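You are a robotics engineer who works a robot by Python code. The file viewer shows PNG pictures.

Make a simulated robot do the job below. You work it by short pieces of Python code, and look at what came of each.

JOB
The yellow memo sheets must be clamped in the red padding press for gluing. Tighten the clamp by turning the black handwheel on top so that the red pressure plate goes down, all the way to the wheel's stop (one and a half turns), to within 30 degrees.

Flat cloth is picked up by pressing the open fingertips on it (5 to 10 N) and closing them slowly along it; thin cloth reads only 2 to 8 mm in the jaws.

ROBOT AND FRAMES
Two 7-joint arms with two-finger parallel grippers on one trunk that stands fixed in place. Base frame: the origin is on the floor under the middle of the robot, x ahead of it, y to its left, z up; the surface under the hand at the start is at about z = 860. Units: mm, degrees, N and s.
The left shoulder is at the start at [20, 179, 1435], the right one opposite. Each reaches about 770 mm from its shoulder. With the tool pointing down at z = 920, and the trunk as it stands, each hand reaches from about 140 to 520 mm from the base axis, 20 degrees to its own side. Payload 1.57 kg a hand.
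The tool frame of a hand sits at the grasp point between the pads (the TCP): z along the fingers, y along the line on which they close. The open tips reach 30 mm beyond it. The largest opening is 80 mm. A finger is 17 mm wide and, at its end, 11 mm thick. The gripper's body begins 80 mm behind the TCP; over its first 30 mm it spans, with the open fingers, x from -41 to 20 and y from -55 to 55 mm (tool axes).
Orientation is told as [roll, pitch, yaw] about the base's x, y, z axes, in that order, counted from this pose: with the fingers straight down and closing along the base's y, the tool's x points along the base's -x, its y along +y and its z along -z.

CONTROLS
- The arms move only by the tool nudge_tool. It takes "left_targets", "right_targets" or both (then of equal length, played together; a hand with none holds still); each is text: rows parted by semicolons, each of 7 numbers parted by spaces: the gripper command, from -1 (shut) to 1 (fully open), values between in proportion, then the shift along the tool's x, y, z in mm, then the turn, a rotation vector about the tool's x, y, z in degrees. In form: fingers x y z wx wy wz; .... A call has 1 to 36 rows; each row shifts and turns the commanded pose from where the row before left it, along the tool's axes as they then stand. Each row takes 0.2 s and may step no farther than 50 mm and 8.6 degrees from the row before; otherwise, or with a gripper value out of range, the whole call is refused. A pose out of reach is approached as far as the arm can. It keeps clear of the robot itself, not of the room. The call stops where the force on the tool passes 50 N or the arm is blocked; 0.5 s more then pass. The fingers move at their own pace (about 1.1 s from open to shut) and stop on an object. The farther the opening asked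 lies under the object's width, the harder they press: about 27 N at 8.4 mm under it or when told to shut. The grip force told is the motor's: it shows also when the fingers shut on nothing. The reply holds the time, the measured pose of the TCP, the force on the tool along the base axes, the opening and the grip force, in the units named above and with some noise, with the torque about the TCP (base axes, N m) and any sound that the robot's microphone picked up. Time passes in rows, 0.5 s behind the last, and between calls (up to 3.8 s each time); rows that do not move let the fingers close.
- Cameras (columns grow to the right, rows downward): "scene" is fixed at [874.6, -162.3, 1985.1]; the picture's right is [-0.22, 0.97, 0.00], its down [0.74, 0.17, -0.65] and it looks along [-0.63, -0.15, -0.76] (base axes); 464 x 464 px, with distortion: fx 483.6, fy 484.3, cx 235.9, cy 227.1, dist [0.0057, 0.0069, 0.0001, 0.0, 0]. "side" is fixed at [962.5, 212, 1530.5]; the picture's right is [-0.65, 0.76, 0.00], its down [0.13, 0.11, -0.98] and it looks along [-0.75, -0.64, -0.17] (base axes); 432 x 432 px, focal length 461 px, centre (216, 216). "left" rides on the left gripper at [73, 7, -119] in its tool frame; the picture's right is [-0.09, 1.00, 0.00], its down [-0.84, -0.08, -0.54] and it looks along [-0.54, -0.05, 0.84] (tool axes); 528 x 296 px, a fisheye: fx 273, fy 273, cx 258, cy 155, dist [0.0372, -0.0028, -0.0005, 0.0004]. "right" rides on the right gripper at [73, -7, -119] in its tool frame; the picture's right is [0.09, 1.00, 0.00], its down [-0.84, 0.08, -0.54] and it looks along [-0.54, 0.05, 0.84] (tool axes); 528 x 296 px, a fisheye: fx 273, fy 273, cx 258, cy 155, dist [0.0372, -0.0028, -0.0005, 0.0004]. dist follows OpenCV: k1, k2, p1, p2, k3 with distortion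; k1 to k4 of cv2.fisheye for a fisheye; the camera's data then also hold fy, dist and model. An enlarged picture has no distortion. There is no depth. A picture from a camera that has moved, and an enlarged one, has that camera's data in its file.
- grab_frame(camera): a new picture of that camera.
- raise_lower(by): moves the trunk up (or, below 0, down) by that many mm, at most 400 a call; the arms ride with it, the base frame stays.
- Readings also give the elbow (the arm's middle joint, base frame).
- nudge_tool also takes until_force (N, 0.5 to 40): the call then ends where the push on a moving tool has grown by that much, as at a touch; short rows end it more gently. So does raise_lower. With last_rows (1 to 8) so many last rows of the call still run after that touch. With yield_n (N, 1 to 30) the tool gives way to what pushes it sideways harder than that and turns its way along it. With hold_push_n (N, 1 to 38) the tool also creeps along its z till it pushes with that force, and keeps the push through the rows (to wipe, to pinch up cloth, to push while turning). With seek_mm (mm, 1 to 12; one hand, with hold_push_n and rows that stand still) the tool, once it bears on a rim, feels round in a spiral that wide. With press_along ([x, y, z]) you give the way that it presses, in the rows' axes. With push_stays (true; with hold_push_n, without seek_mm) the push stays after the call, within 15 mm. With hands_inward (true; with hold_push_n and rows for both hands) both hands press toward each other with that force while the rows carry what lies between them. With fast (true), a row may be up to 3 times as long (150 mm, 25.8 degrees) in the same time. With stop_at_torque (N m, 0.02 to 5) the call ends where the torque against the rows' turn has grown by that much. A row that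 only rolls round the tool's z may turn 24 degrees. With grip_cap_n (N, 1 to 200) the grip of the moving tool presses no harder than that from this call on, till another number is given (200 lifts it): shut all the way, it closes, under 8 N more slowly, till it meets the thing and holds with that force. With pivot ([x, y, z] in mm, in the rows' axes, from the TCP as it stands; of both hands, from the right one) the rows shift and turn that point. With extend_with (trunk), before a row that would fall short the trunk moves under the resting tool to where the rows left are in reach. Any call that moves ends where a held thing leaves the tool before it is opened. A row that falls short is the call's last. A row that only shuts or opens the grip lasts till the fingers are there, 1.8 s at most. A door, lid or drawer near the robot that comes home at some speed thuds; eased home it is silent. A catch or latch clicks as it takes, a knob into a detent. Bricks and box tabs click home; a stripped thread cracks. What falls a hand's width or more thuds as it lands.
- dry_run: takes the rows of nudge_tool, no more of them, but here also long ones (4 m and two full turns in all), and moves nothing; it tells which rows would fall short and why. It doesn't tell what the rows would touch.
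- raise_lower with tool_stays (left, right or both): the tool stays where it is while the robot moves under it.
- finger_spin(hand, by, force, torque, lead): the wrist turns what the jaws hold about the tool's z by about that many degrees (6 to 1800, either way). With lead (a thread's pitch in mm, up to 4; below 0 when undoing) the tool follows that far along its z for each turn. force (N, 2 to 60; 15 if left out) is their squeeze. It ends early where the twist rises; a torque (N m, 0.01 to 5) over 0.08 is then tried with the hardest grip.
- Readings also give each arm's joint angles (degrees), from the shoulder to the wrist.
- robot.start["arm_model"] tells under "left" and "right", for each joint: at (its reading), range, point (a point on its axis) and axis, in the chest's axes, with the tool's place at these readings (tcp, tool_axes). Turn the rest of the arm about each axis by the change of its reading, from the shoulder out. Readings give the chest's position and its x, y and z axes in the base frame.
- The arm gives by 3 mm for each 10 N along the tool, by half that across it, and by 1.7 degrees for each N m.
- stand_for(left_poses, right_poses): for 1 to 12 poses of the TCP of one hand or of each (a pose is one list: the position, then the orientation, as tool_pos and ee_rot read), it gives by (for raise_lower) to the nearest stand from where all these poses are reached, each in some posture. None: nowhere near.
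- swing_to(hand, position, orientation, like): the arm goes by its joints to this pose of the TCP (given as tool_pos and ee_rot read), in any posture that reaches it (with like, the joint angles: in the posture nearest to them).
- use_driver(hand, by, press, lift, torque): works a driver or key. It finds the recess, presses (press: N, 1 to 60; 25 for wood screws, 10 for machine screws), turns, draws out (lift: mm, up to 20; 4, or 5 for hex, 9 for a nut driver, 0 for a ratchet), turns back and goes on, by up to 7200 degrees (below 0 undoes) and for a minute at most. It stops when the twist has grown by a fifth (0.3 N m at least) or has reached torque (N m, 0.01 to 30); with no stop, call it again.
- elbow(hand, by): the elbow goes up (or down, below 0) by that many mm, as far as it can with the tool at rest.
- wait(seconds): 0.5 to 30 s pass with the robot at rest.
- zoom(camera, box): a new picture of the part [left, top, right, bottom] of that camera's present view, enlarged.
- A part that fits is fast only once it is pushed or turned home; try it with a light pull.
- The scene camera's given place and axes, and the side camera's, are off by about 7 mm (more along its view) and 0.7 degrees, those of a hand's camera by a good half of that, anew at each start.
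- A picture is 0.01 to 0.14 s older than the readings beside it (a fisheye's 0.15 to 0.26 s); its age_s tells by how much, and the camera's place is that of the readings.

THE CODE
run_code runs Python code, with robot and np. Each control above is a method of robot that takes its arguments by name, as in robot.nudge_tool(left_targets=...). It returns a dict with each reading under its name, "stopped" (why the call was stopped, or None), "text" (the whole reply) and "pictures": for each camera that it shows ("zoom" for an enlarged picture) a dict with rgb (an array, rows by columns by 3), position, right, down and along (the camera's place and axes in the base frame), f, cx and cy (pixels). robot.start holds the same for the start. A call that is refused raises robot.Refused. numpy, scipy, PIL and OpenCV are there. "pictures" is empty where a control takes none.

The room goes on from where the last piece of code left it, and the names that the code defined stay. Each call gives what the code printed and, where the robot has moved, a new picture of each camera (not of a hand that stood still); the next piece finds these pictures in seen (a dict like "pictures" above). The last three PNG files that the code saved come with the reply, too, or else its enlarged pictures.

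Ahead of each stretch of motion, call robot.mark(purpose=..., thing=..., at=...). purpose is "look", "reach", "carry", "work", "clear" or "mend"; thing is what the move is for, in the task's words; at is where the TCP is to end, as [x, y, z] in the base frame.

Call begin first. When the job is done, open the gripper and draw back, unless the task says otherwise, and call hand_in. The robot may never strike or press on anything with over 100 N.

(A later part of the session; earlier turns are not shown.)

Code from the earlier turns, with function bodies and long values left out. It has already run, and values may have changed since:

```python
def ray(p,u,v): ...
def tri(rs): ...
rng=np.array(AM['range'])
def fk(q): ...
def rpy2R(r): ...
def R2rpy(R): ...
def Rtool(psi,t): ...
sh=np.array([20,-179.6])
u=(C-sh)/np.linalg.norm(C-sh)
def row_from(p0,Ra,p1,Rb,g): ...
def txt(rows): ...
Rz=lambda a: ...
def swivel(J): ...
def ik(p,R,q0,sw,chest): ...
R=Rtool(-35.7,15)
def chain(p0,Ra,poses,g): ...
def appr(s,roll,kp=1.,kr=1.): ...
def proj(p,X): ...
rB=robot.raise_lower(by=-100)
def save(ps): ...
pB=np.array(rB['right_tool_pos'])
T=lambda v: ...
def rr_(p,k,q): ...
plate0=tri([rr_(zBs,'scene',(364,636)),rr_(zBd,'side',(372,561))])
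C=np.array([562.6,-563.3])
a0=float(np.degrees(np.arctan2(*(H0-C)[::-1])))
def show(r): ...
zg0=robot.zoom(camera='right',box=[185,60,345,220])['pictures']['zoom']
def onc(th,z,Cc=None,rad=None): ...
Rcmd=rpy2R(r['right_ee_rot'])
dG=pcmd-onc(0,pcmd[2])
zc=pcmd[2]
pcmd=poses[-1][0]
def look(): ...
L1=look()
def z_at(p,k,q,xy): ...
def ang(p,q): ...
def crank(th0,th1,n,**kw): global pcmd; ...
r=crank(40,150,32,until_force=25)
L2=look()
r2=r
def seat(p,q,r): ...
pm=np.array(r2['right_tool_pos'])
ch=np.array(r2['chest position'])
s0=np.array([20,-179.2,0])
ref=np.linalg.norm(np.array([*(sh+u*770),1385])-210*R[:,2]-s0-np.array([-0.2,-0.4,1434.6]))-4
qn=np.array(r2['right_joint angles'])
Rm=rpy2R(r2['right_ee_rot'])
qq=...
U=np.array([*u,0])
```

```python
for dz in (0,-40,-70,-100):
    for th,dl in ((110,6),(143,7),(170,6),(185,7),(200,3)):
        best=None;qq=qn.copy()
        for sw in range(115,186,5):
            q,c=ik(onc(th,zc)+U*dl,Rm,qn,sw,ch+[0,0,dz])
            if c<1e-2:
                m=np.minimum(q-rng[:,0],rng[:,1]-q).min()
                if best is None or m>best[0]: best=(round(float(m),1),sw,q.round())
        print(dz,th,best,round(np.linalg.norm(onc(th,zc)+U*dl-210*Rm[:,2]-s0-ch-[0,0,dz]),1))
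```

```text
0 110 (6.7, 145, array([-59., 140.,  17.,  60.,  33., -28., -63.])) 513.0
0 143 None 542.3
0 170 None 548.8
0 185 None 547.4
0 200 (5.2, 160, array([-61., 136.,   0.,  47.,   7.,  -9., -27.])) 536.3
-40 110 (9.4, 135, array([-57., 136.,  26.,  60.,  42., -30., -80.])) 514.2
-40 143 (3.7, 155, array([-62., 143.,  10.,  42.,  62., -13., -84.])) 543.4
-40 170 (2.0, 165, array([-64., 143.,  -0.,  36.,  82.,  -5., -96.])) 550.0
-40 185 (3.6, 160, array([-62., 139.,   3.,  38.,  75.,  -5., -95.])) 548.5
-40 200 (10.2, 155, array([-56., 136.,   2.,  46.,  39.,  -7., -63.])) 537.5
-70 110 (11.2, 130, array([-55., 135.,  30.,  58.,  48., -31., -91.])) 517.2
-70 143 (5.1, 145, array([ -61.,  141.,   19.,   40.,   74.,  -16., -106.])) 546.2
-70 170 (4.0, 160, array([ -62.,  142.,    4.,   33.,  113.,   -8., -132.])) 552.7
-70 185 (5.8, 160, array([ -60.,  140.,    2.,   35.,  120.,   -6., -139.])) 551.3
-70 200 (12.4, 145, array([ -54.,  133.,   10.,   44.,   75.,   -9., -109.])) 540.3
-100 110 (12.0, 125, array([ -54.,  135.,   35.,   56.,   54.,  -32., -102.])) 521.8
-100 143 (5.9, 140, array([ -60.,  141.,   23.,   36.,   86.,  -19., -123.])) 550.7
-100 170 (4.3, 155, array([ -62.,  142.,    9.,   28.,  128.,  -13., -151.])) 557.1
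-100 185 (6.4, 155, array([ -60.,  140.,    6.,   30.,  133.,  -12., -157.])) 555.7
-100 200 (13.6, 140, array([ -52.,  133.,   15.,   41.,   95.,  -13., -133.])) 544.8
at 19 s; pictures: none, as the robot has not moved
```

```python
def probe(pm,Rm,ch,d0,dirv,L):
    d0=np.array(d0,float);dirv=np.array(dirv,float)
    rows=[[-1,*(Rm.T@d0/4),0,0,0]]*4+[[-1,*(Rm.T@dirv*L),0,0,0]]
    t=robot.dry_run(right_targets=txt(rows))['text']
    w=pm+d0+dirv*L-210*Rm[:,2]-s0-ch
    print(t[:120],'| if cmd=measured',round(np.linalg.norm(w)-ref,1),w/np.linalg.norm(w))
for L in (25,35,50):
    probe(pm,Rm,ch,[-110,-110,60],U,L)
for L in (60,80):
    probe(pm,Rm,ch,[-330,-250,60],[0,-1,0],L)
for dend in (0,-3,-6):
    ths=np.linspace(143,230,30)[1:]
    for nm,p0,d0 in (('meas',pm,6.5),('line',onc(143,zc)+dG,-1)):
        poses=[(onc(th,zc)+U*np.interp(th,[143,170],[d0,dend]),Rm) for th in ths]
        print(dend,nm,robot.dry_run(right_targets=txt(chain(p0,Rm,poses,-1)))['text'][:150])
```

```text
every row is in reach | if cmd=measured -10.7 [ 0.68 -0.73  0.1 ]
every row is in reach | if cmd=measured -1.0 [ 0.68 -0.73  0.1 ]
right hand would fall short: row 5 (row 5: joint 1 at its end (1 is at the shoulder); short by 17.0 mm and 0.0 degrees;  | if cmd=measured 13.7 [ 0.68 -0.72  0.1 ]
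right hand would fall short: row 5 (row 5: the arm is stretched; short by 45.0 mm and 0.0 degrees; no clear posture reac | if cmd=measured 42.7 [ 0.22 -0.97  0.09]
right hand would fall short: row 5 (row 5: the arm is stretched; short by 65.0 mm and 0.0 degrees; no clear posture reac | if cmd=measured 62.1 [ 0.21 -0.97  0.09]
0 meas every row is in reach
0 line right hand would fall short: row 4 (row 4: joint 1, 2 at its end (1 is at the shoulder); short by 5.0 mm and 0.0 degrees; another posture of the arm r
-3 meas every row is in reach
-3 line every row is in reach
-6 meas every row is in reach
-6 line every row is in reach
at 19 s; pictures: scene, side
```

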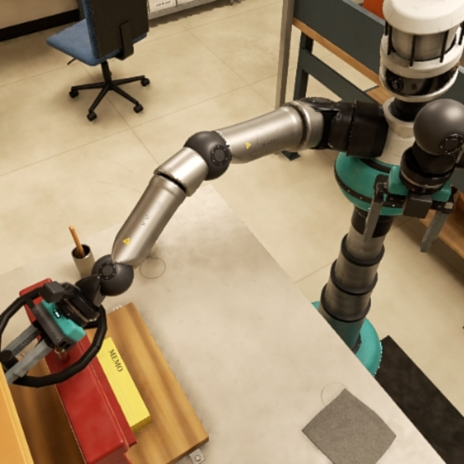

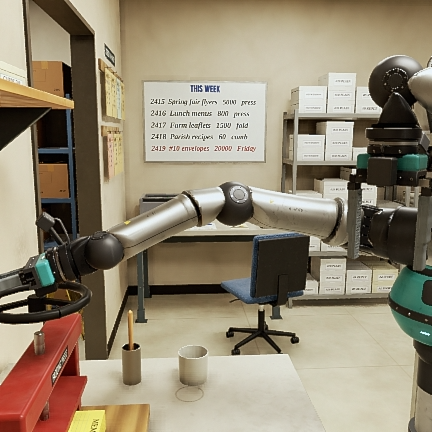

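```python
pcmd=pm-U*1.0;Rcmd=rpy2R([-0.2,75.0,144.3]);zc=pcmd[2]
def crank(th0,th1,n,dl,**kw):
    global pcmd
    poses=[(onc(th,zc)+U*np.interp(th,*dl),Rcmd) for th in np.linspace(th0,th1,n+1)[1:]]
    rows=txt(chain(pcmd,Rcmd,poses,-1))
    t=robot.dry_run(right_targets=rows)['text'];print(t)
    if 'every row' not in t: return None
    robot.mark(purpose='work',thing='black handwheel',at=[float(x) for x in poses[-1][0]])
    r=robot.nudge_tool(right_targets=rows,**kw);show(r)
    pcmd=poses[-1][0];print('cmd',pcmd)
    v=np.array(r['right_tool_pos'])[:2]-C;er=v/np.linalg.norm(v);et=np.array([er[1],-er[0]]);F=np.array(r['right_wrist_force'])[:2]
    print('tcp angle',(a0-np.degrees(np.arctan2(v[1],v[0])))%360,'radius',np.linalg.norm(v),'F rad,tan',F@er,F@et)
    return r
print(pcmd,onc(141,zc)+U*5.5)
r3=crank(141,205,20,([141,172],[5.5,-3]),until_force=30,grip_cap_n=8)
L3=look()
```

```text
[ 648.89 -575.62 1275.2 ] [ 648.59 -575.64 1275.2 ]
every row is in reach
t 23.9 stopped None
   right_tool_pos: [588.1, -636.1, 1276.9]
   right_ee_rot: [0.0, 75.0, 144.6]
   right_wrist_force: [2.8, 3.4, 0.2]
   right_ft_torque: [0.04, -0.04, 0.0]
   right_gripper_width: 21.8
   right_gripper_force: 8.1
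   right_joint angles: [-58.6, 126.8, 18.2, 52.4, 25.6, -14.5, -66.3]
   right_elbow: [190.1, -409.2, 1405.9]
   right joints allow a turn about the tool's z of: [260.0, -200.0]
   chest position: [0.9, 0.7, 1333.4]
cmd [ 587.68 -638.82 1275.2 ]
tcp angle 205.30079513454262 radius 77.13682648385277 F rad,tan -2.283215527888846 -3.7665537103839704
at 24 s; pictures: scene, right, side, z0.png, z1.png, z2.png
```

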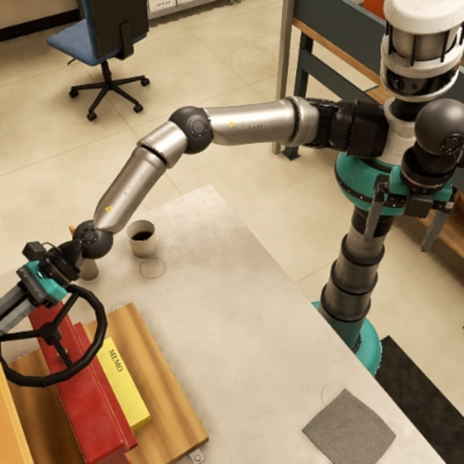

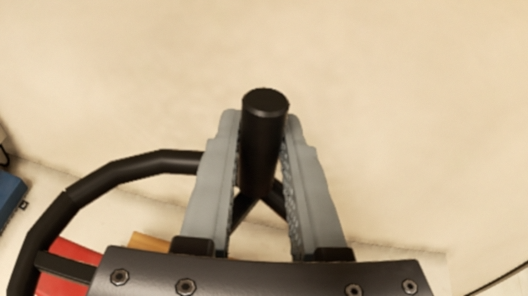

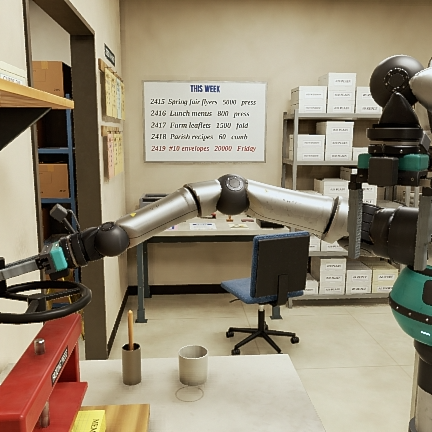

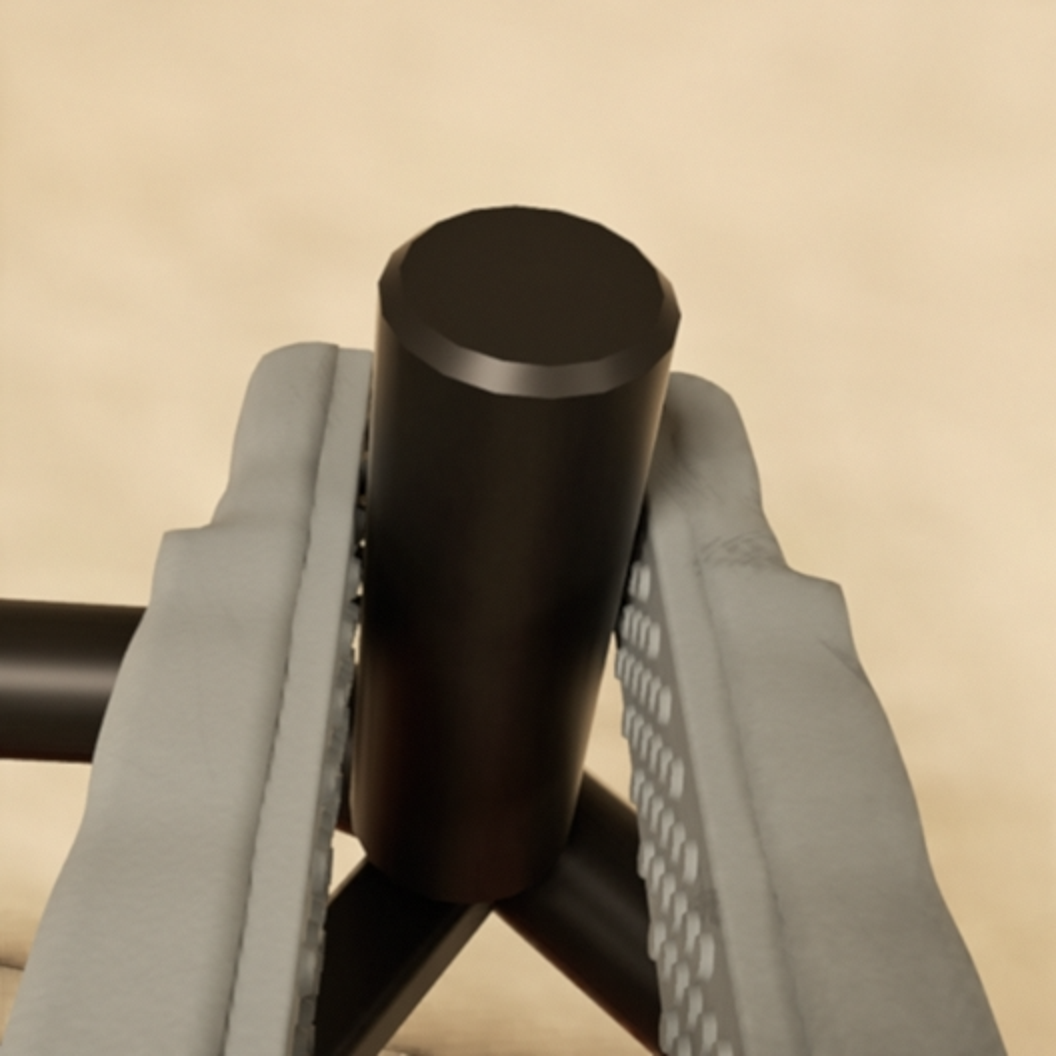

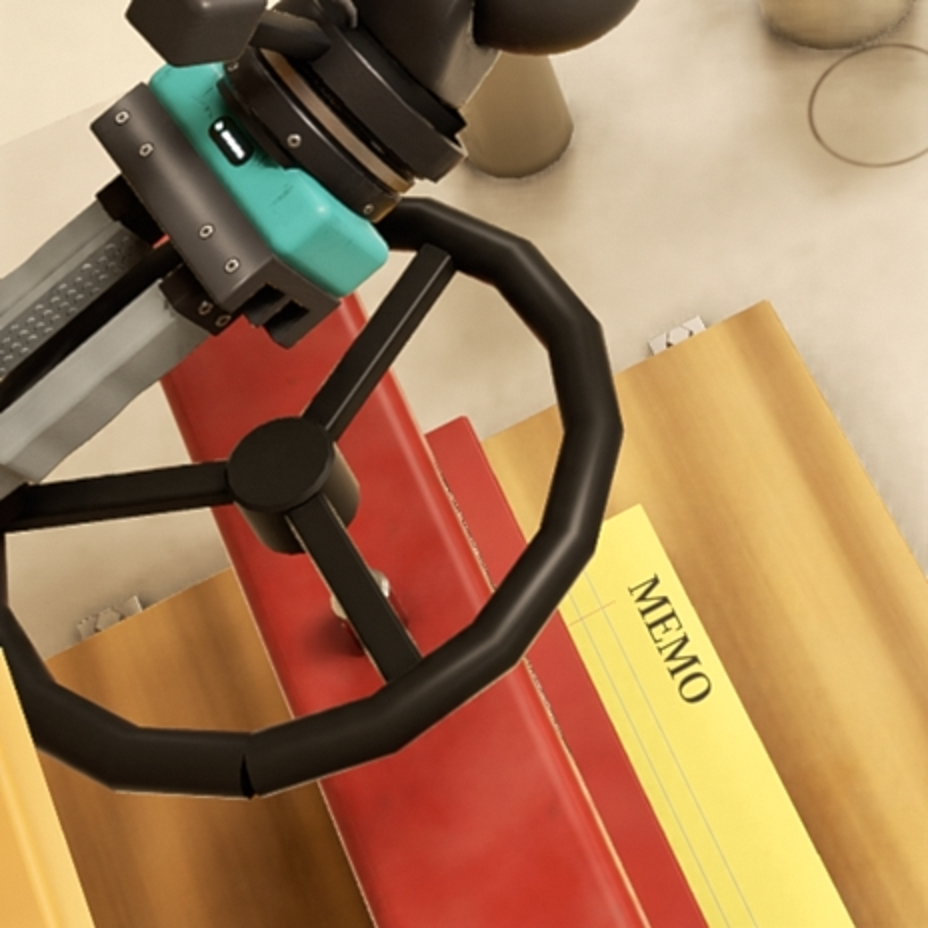

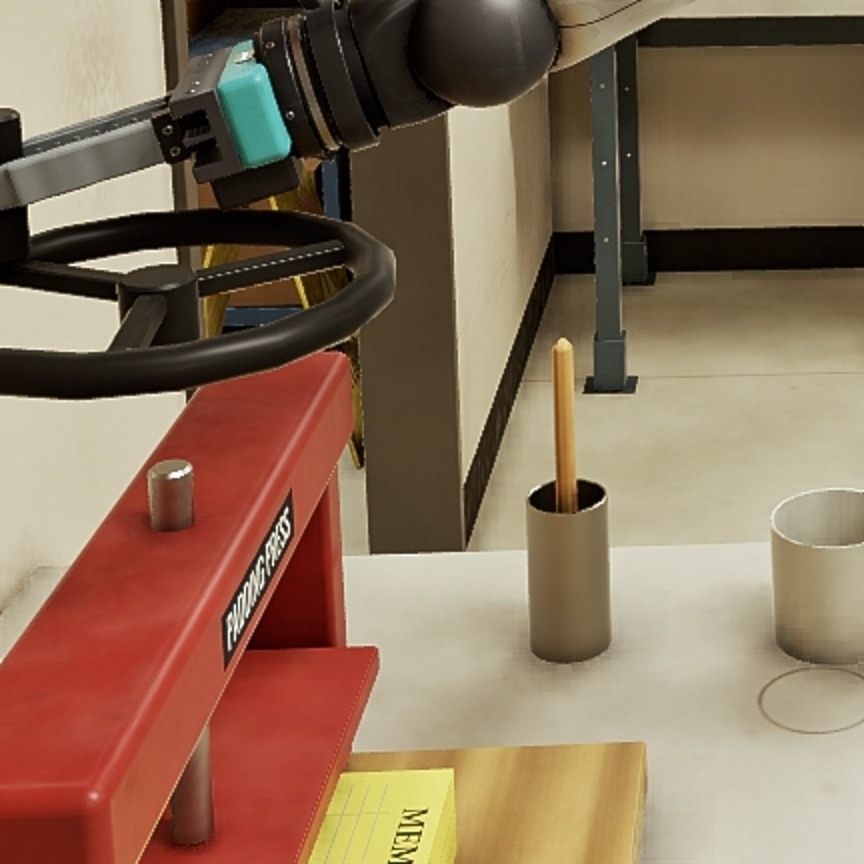

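```python
print(seat(L3[0],(531,283),r3['right_tool_pos']),z_at(L3[2],'side',(376,648),plate0[0][:2]))
r4=crank(205,330,36,([205,330],[-3,-8]),until_force=30,grip_cap_n=15)
L4=look()
```

```text
{'X': array([ 593.49, -638.79, 1302.7 ]), 'rad': np.float64(81.56720100139006), 'ang': np.float64(202.35300243257066), 'along': np.float64(5.94803252672528)} 975.9854634227008
every row is in reach
t 31.5 stopped None
   right_tool_pos: [470.6, -538.3, 1275.8]
   right_ee_rot: [-0.1, 75.0, 143.7]
   right_wrist_force: [-15.6, -0.3, 0.1]
   right_ft_torque: [-0.08, 0.13, -0.13]
   right_gripper_width: 21.8
   right_gripper_force: 16.3
   right_joint angles: [-6.1, 108.0, -9.6, 108.2, 15.9, -49.3, -76.3]
   right_elbow: [57.7, -461.4, 1418.1]
   right joints allow a turn about the tool's z of: [270.0, -150.0]
   chest position: [-3.4, -0.1, 1334.7]
cmd [ 477.01 -536.87 1275.2 ]
tcp angle 329.8072716666687 radius 95.33624704172071 F rad,tan 14.9754164266107 -4.3802857041063445
at 31 s; pictures: scene, right, left, side, z0.png, z1.png, z2.png
```

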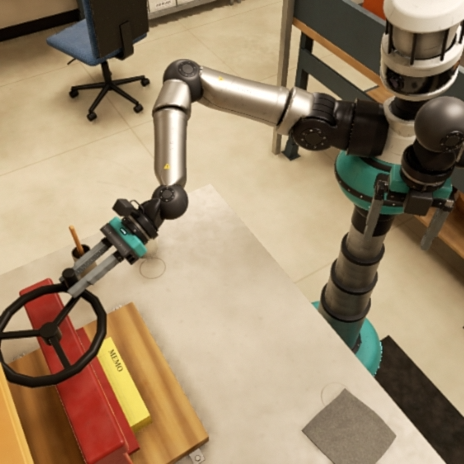

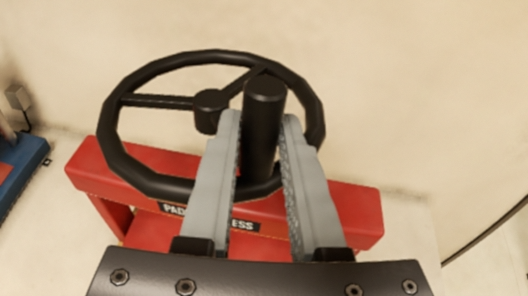

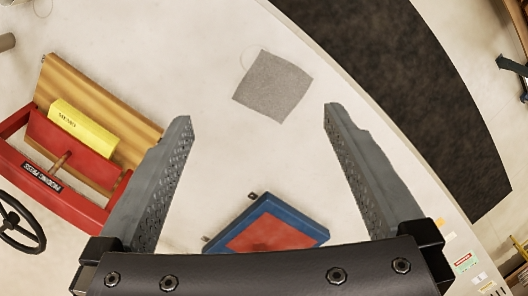

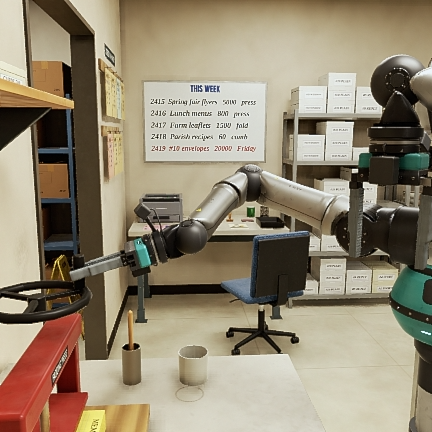

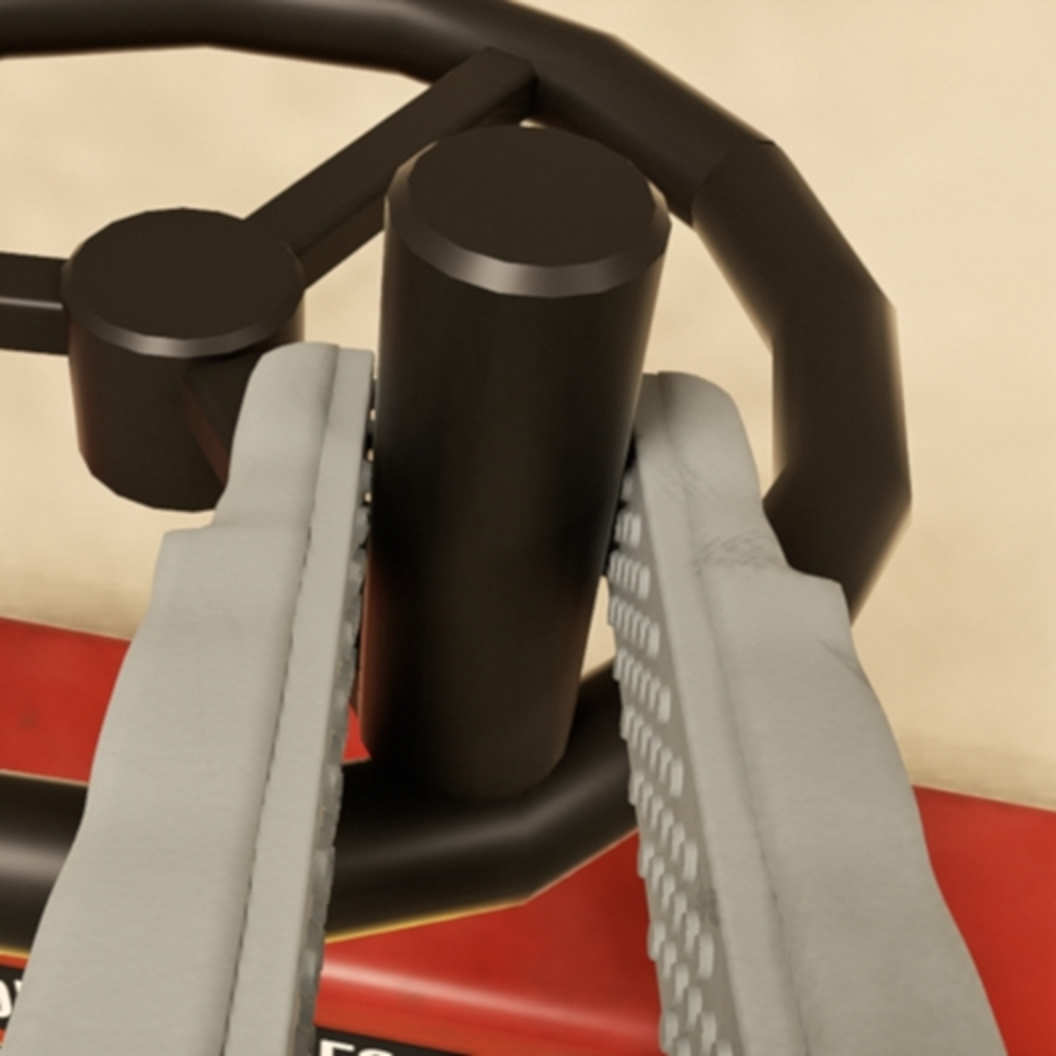

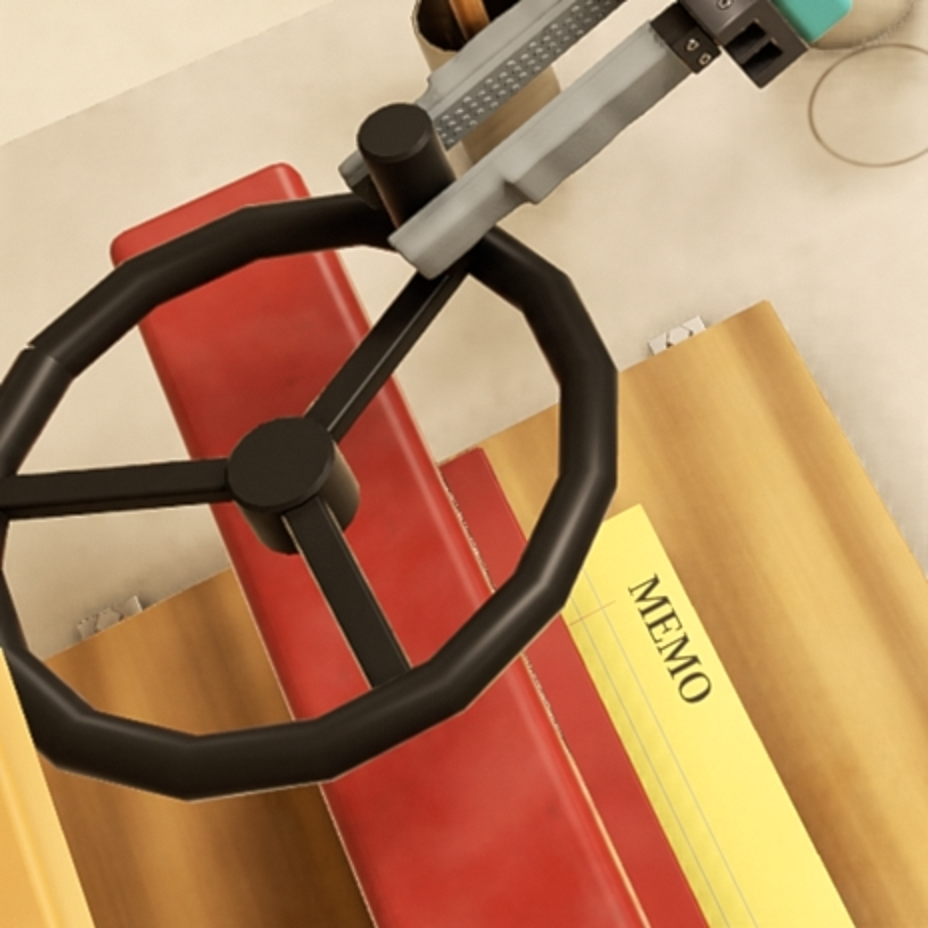

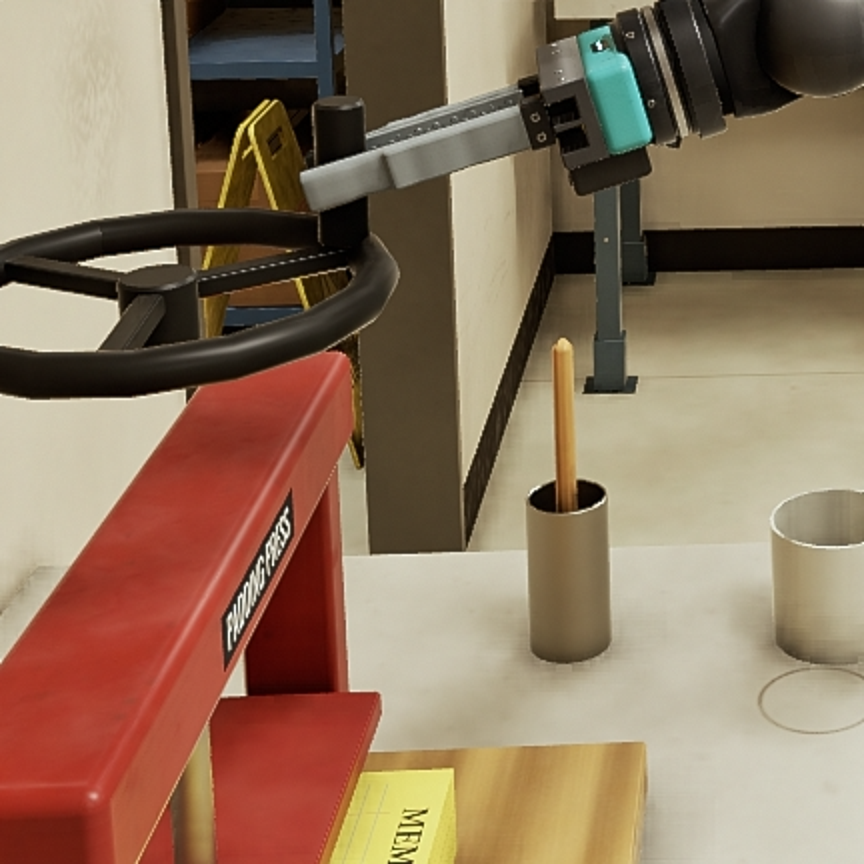

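```python
print(seat(L4[0],(529,196),r4['right_tool_pos']),ang(L4[1],(394,133)),z_at(L4[2],'side',(379,693),plate0[0][:2]),z_at(L4[2],'side',(381,715),plate0[0][:2]))
zl4=robot.zoom(camera='left',box=[0,70,150,220])['pictures']['zoom']
zs4=robot.zoom(camera='scene',box=[70,364,170,464])['pictures']['zoom']
zd4=robot.zoom(camera='side',box=[40,352,120,432])['pictures']['zoom']
save([zl4,zs4,zd4])
```

```text
{'X': array([ 486.41, -547.89, 1302.7 ]), 'rad': np.float64(77.73276514337601), 'ang': np.float64(326.03710410190433), 'along': np.float64(18.43840917034639)} (array([ 483.69, -544.37, 1302.7 ]), np.float64(81.1542022469986), np.float64(328.0962293285253)) 950.0480193072269 937.2358686903674
at 31 s; pictures: z0.png, z1.png, z2.png
```

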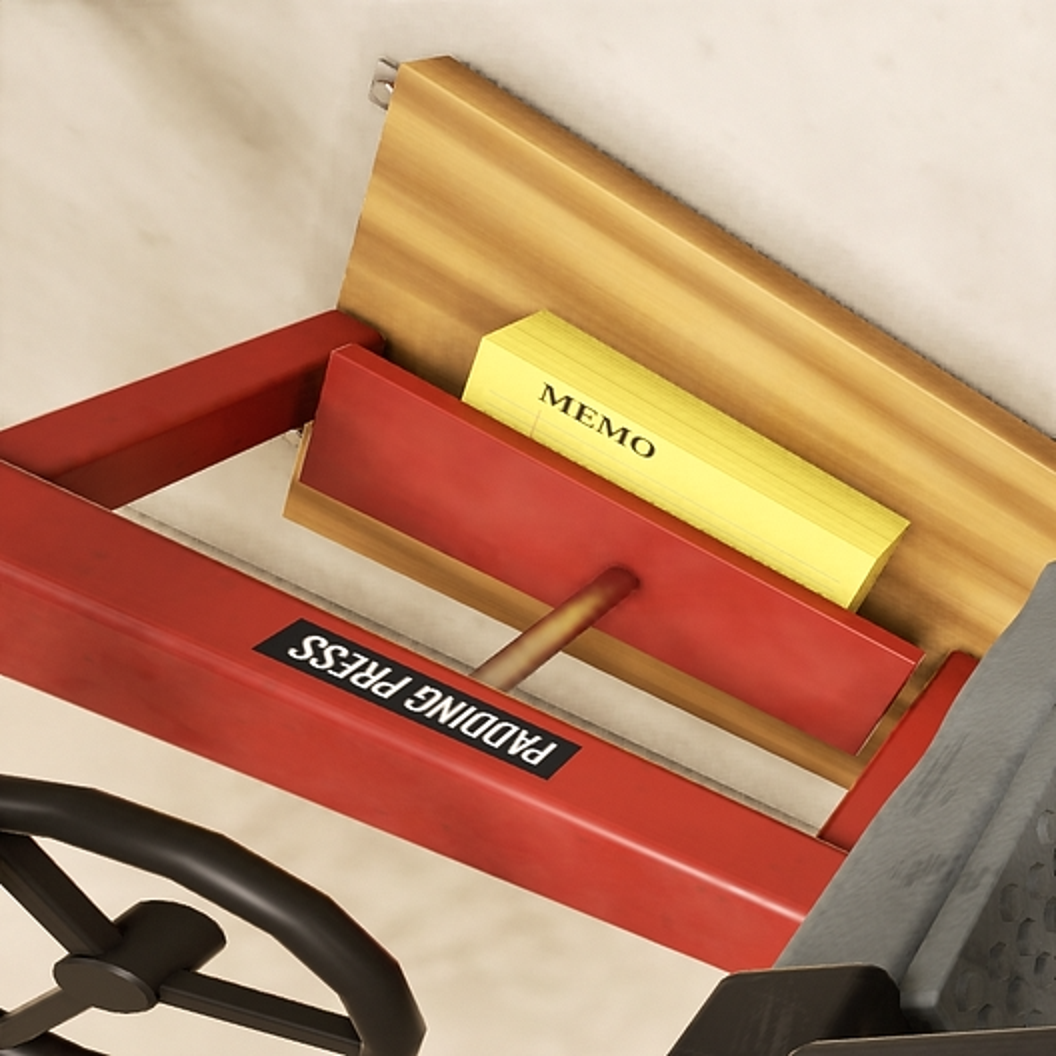

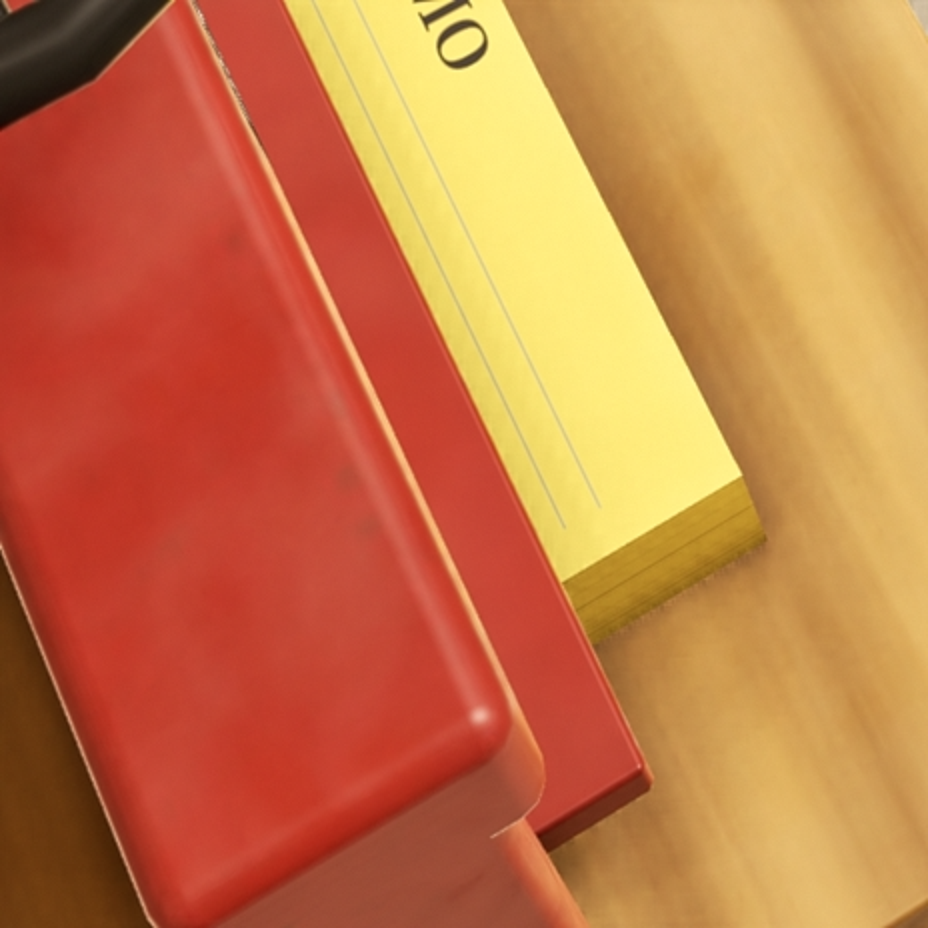

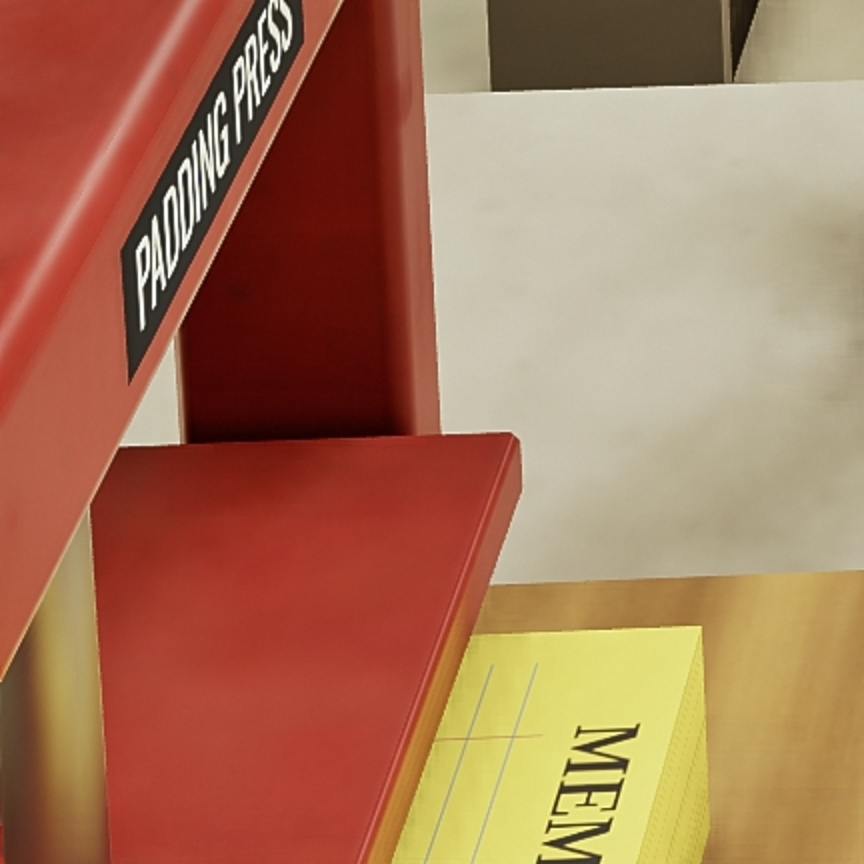

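```python
r5=crank(330,480,36,([330,345,375,480],[-8,-13,-13,-6]),until_force=28)
if r5: L5=look()
```

```text
every row is in reach
t 40.9 stopped None
   right_tool_pos: [640.5, -532.1, 1275.1]
   right_ee_rot: [0.0, 74.8, 144.6]
   right_wrist_force: [6.1, 7.6, 1.1]
   right_ft_torque: [-0.01, 0.0, -0.22]
   right_gripper_width: 21.8
   right_gripper_force: 16.8
   right_joint angles: [-59.8, 137.2, 21.6, 60.7, 33.0, -29.0, -67.1]
   right_elbow: [222.0, -370.6, 1421.1]
   right joints allow a turn about the tool's z of: [250.0, -130.0]
   chest position: [1.0, 1.4, 1332.6]
cmd [ 637.1  -539.12 1275.2 ]
tcp angle 112.77809574785147 radius 83.9157315406354 F rad,tan 8.488396477304972 -4.787183435390432
at 41 s; pictures: scene, right, left, side, z0.png, z1.png, z2.png
```

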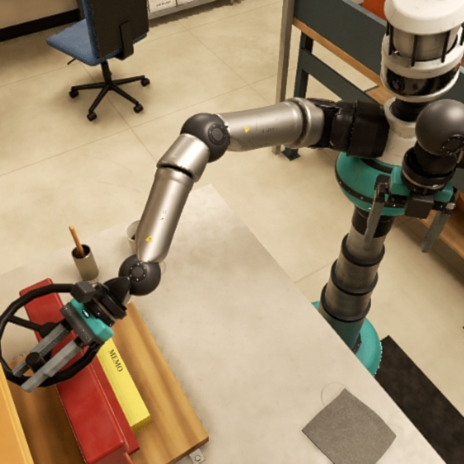

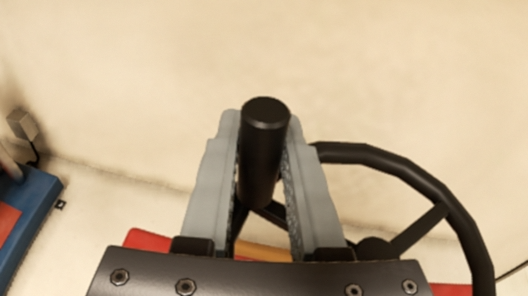

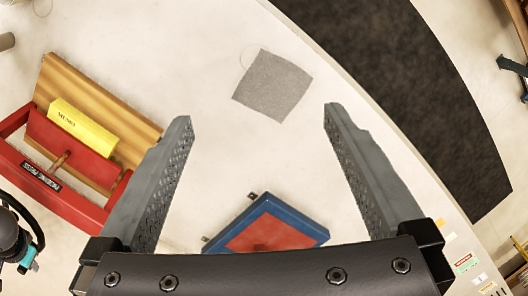

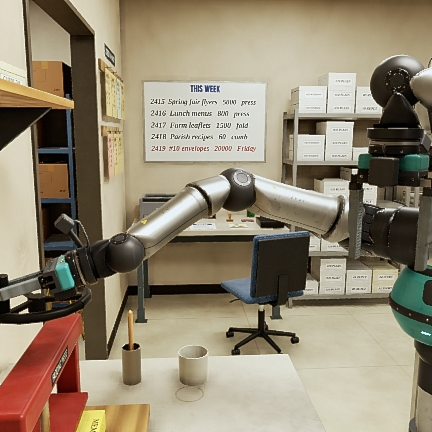

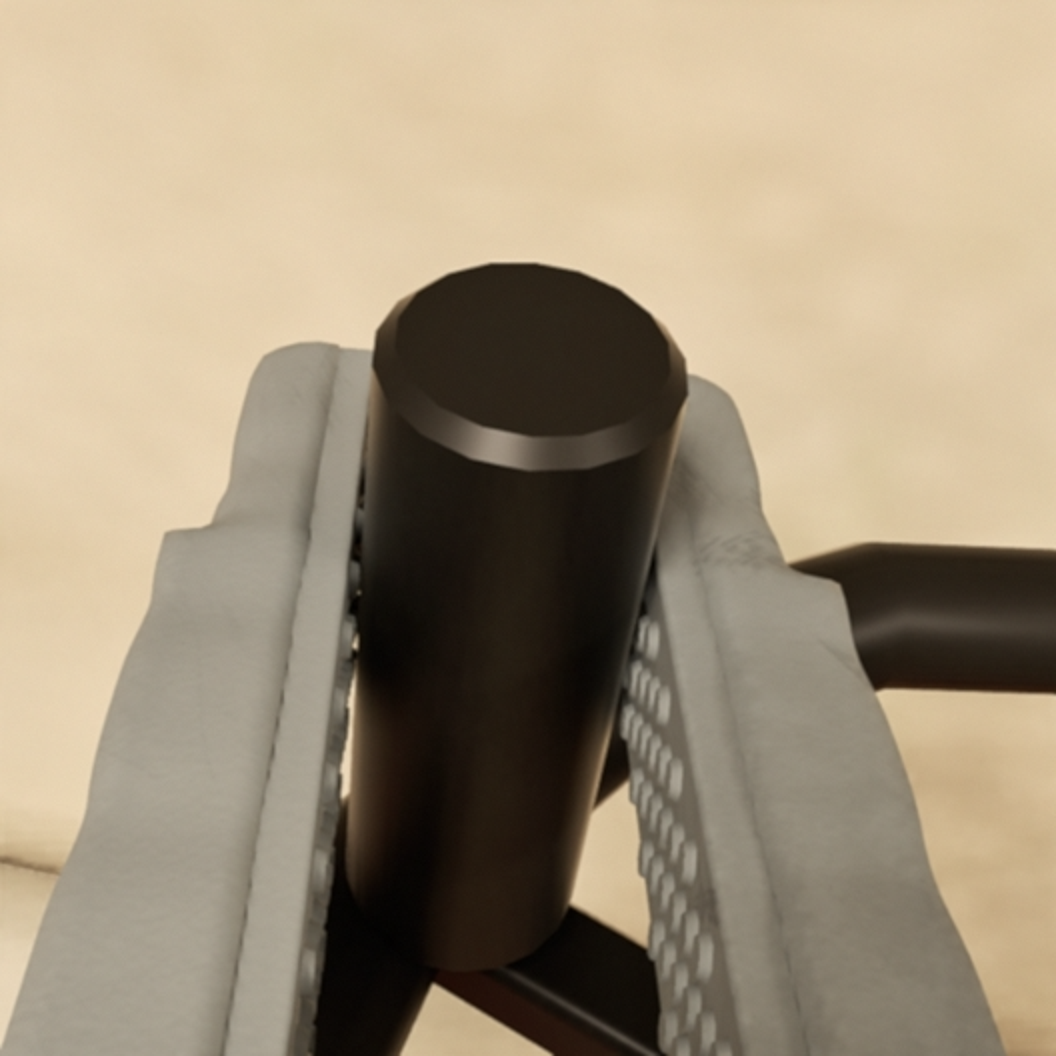

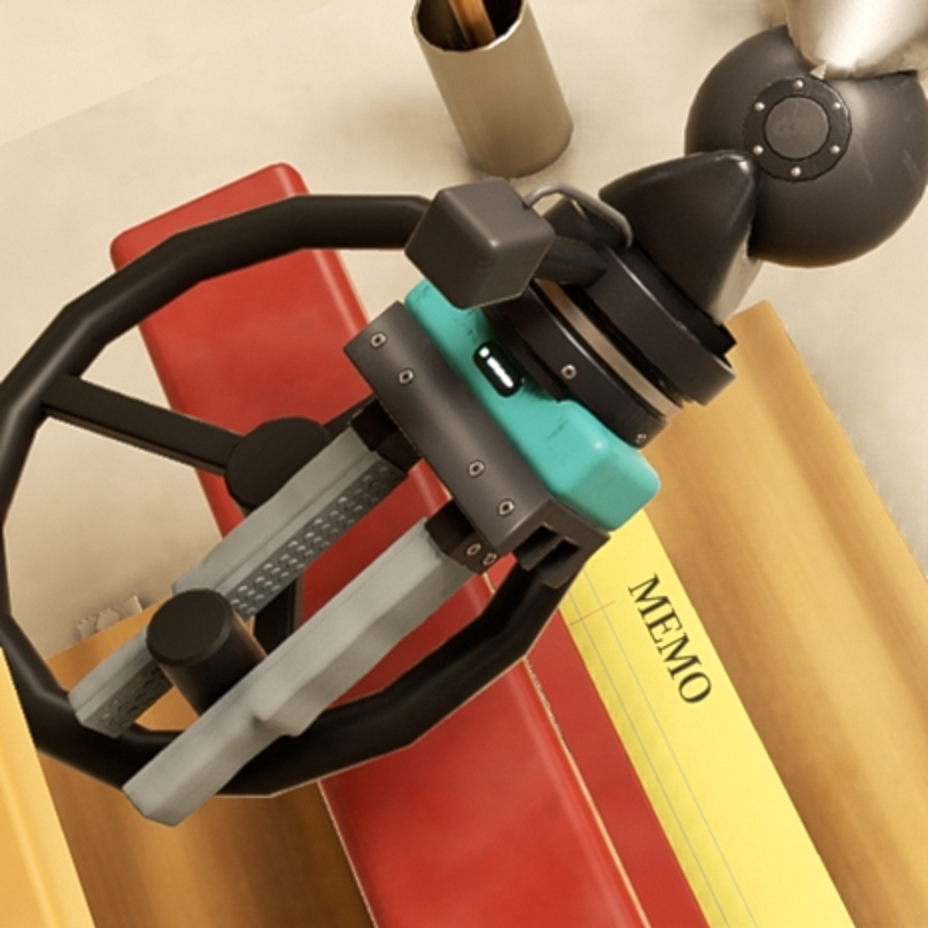

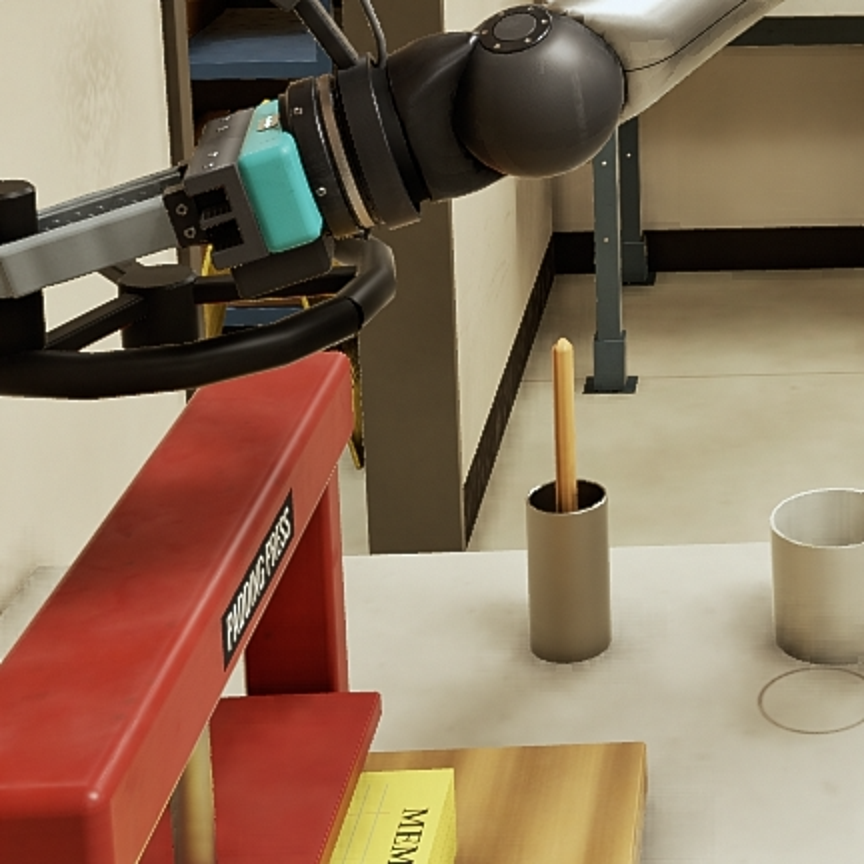

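```python
print(ang(L5[1],(190,628)))
r6=crank(480,528,15,([480,490,505,528],[-6,-2,-2,-3]),until_force=28,grip_cap_n=8)
if r6 and not r6['stopped']:
    r7=crank(528,560,16,([528,560],[-3,-3]),until_force=14)
L6=look()
```

```text
(array([ 638.48, -526.73, 1302.7 ]), np.float64(84.23398823797184), np.float64(108.87725626977263))
every row is in reach
t 44.4 stopped None
   right_tool_pos: [631.2, -604.1, 1275.7]
   right_ee_rot: [0.0, 74.7, 144.7]
   right_wrist_force: [6.1, 0.9, -0.2]
   right_ft_torque: [0.02, -0.03, -0.05]
   right_gripper_width: 21.8
   right_gripper_force: 7.8
   right_joint angles: [-65.9, 136.2, 17.8, 43.5, 40.5, -13.5, -71.9]
   right_elbow: [228.1, -375.9, 1394.4]
   right joints allow a turn about the tool's z of: [250.0, -160.0]
   chest position: [-0.1, 1.0, 1333.9]
cmd [ 628.64 -606.7  1275.2 ]
tcp angle 165.34702110347277 radius 79.81603848851438 F rad,tan 4.782748019433876 -3.891699035460135
every row is in reach
t 47.3 stopped stopped in row 12 (right hand): the force on the tool changed by as much as was asked; the commanded pose now lies on the row's line, as far along as the tool got
   right_tool_pos: [616.0, -618.1, 1277.1]
   right_ee_rot: [0.0, 74.6, 146.0]
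   right_wrist_force: [1.4, 2.9, 0.1]
   right_ft_torque: [-0.03, -0.01, 0.11]
   right_gripper_width: 21.5
   right_gripper_force: 7.5
   right_joint angles: [-63.8, 131.9, 19.7, 46.1, 34.2, -11.9, -70.9]
   right_elbow: [213.1, -389.8, 1397.5]
   right joints allow a turn about the tool's z of: [260.0, -200.0]
   chest position: [0.3, 1.5, 1334.9]
   stopped in row 12 (right hand): the force on the tool changed by as much as was asked; the commanded pose now lies on the row's line, as far along as the tool got
cmd [ 594.31 -636.13 1275.2 ]
tcp angle 180.34617178694288 radius 76.51535793551517 F rad,tan -1.0999099039819917 -3.02658193398466
at 47 s; pictures: scene, right, side, z0.png, z1.png, z2.png
```

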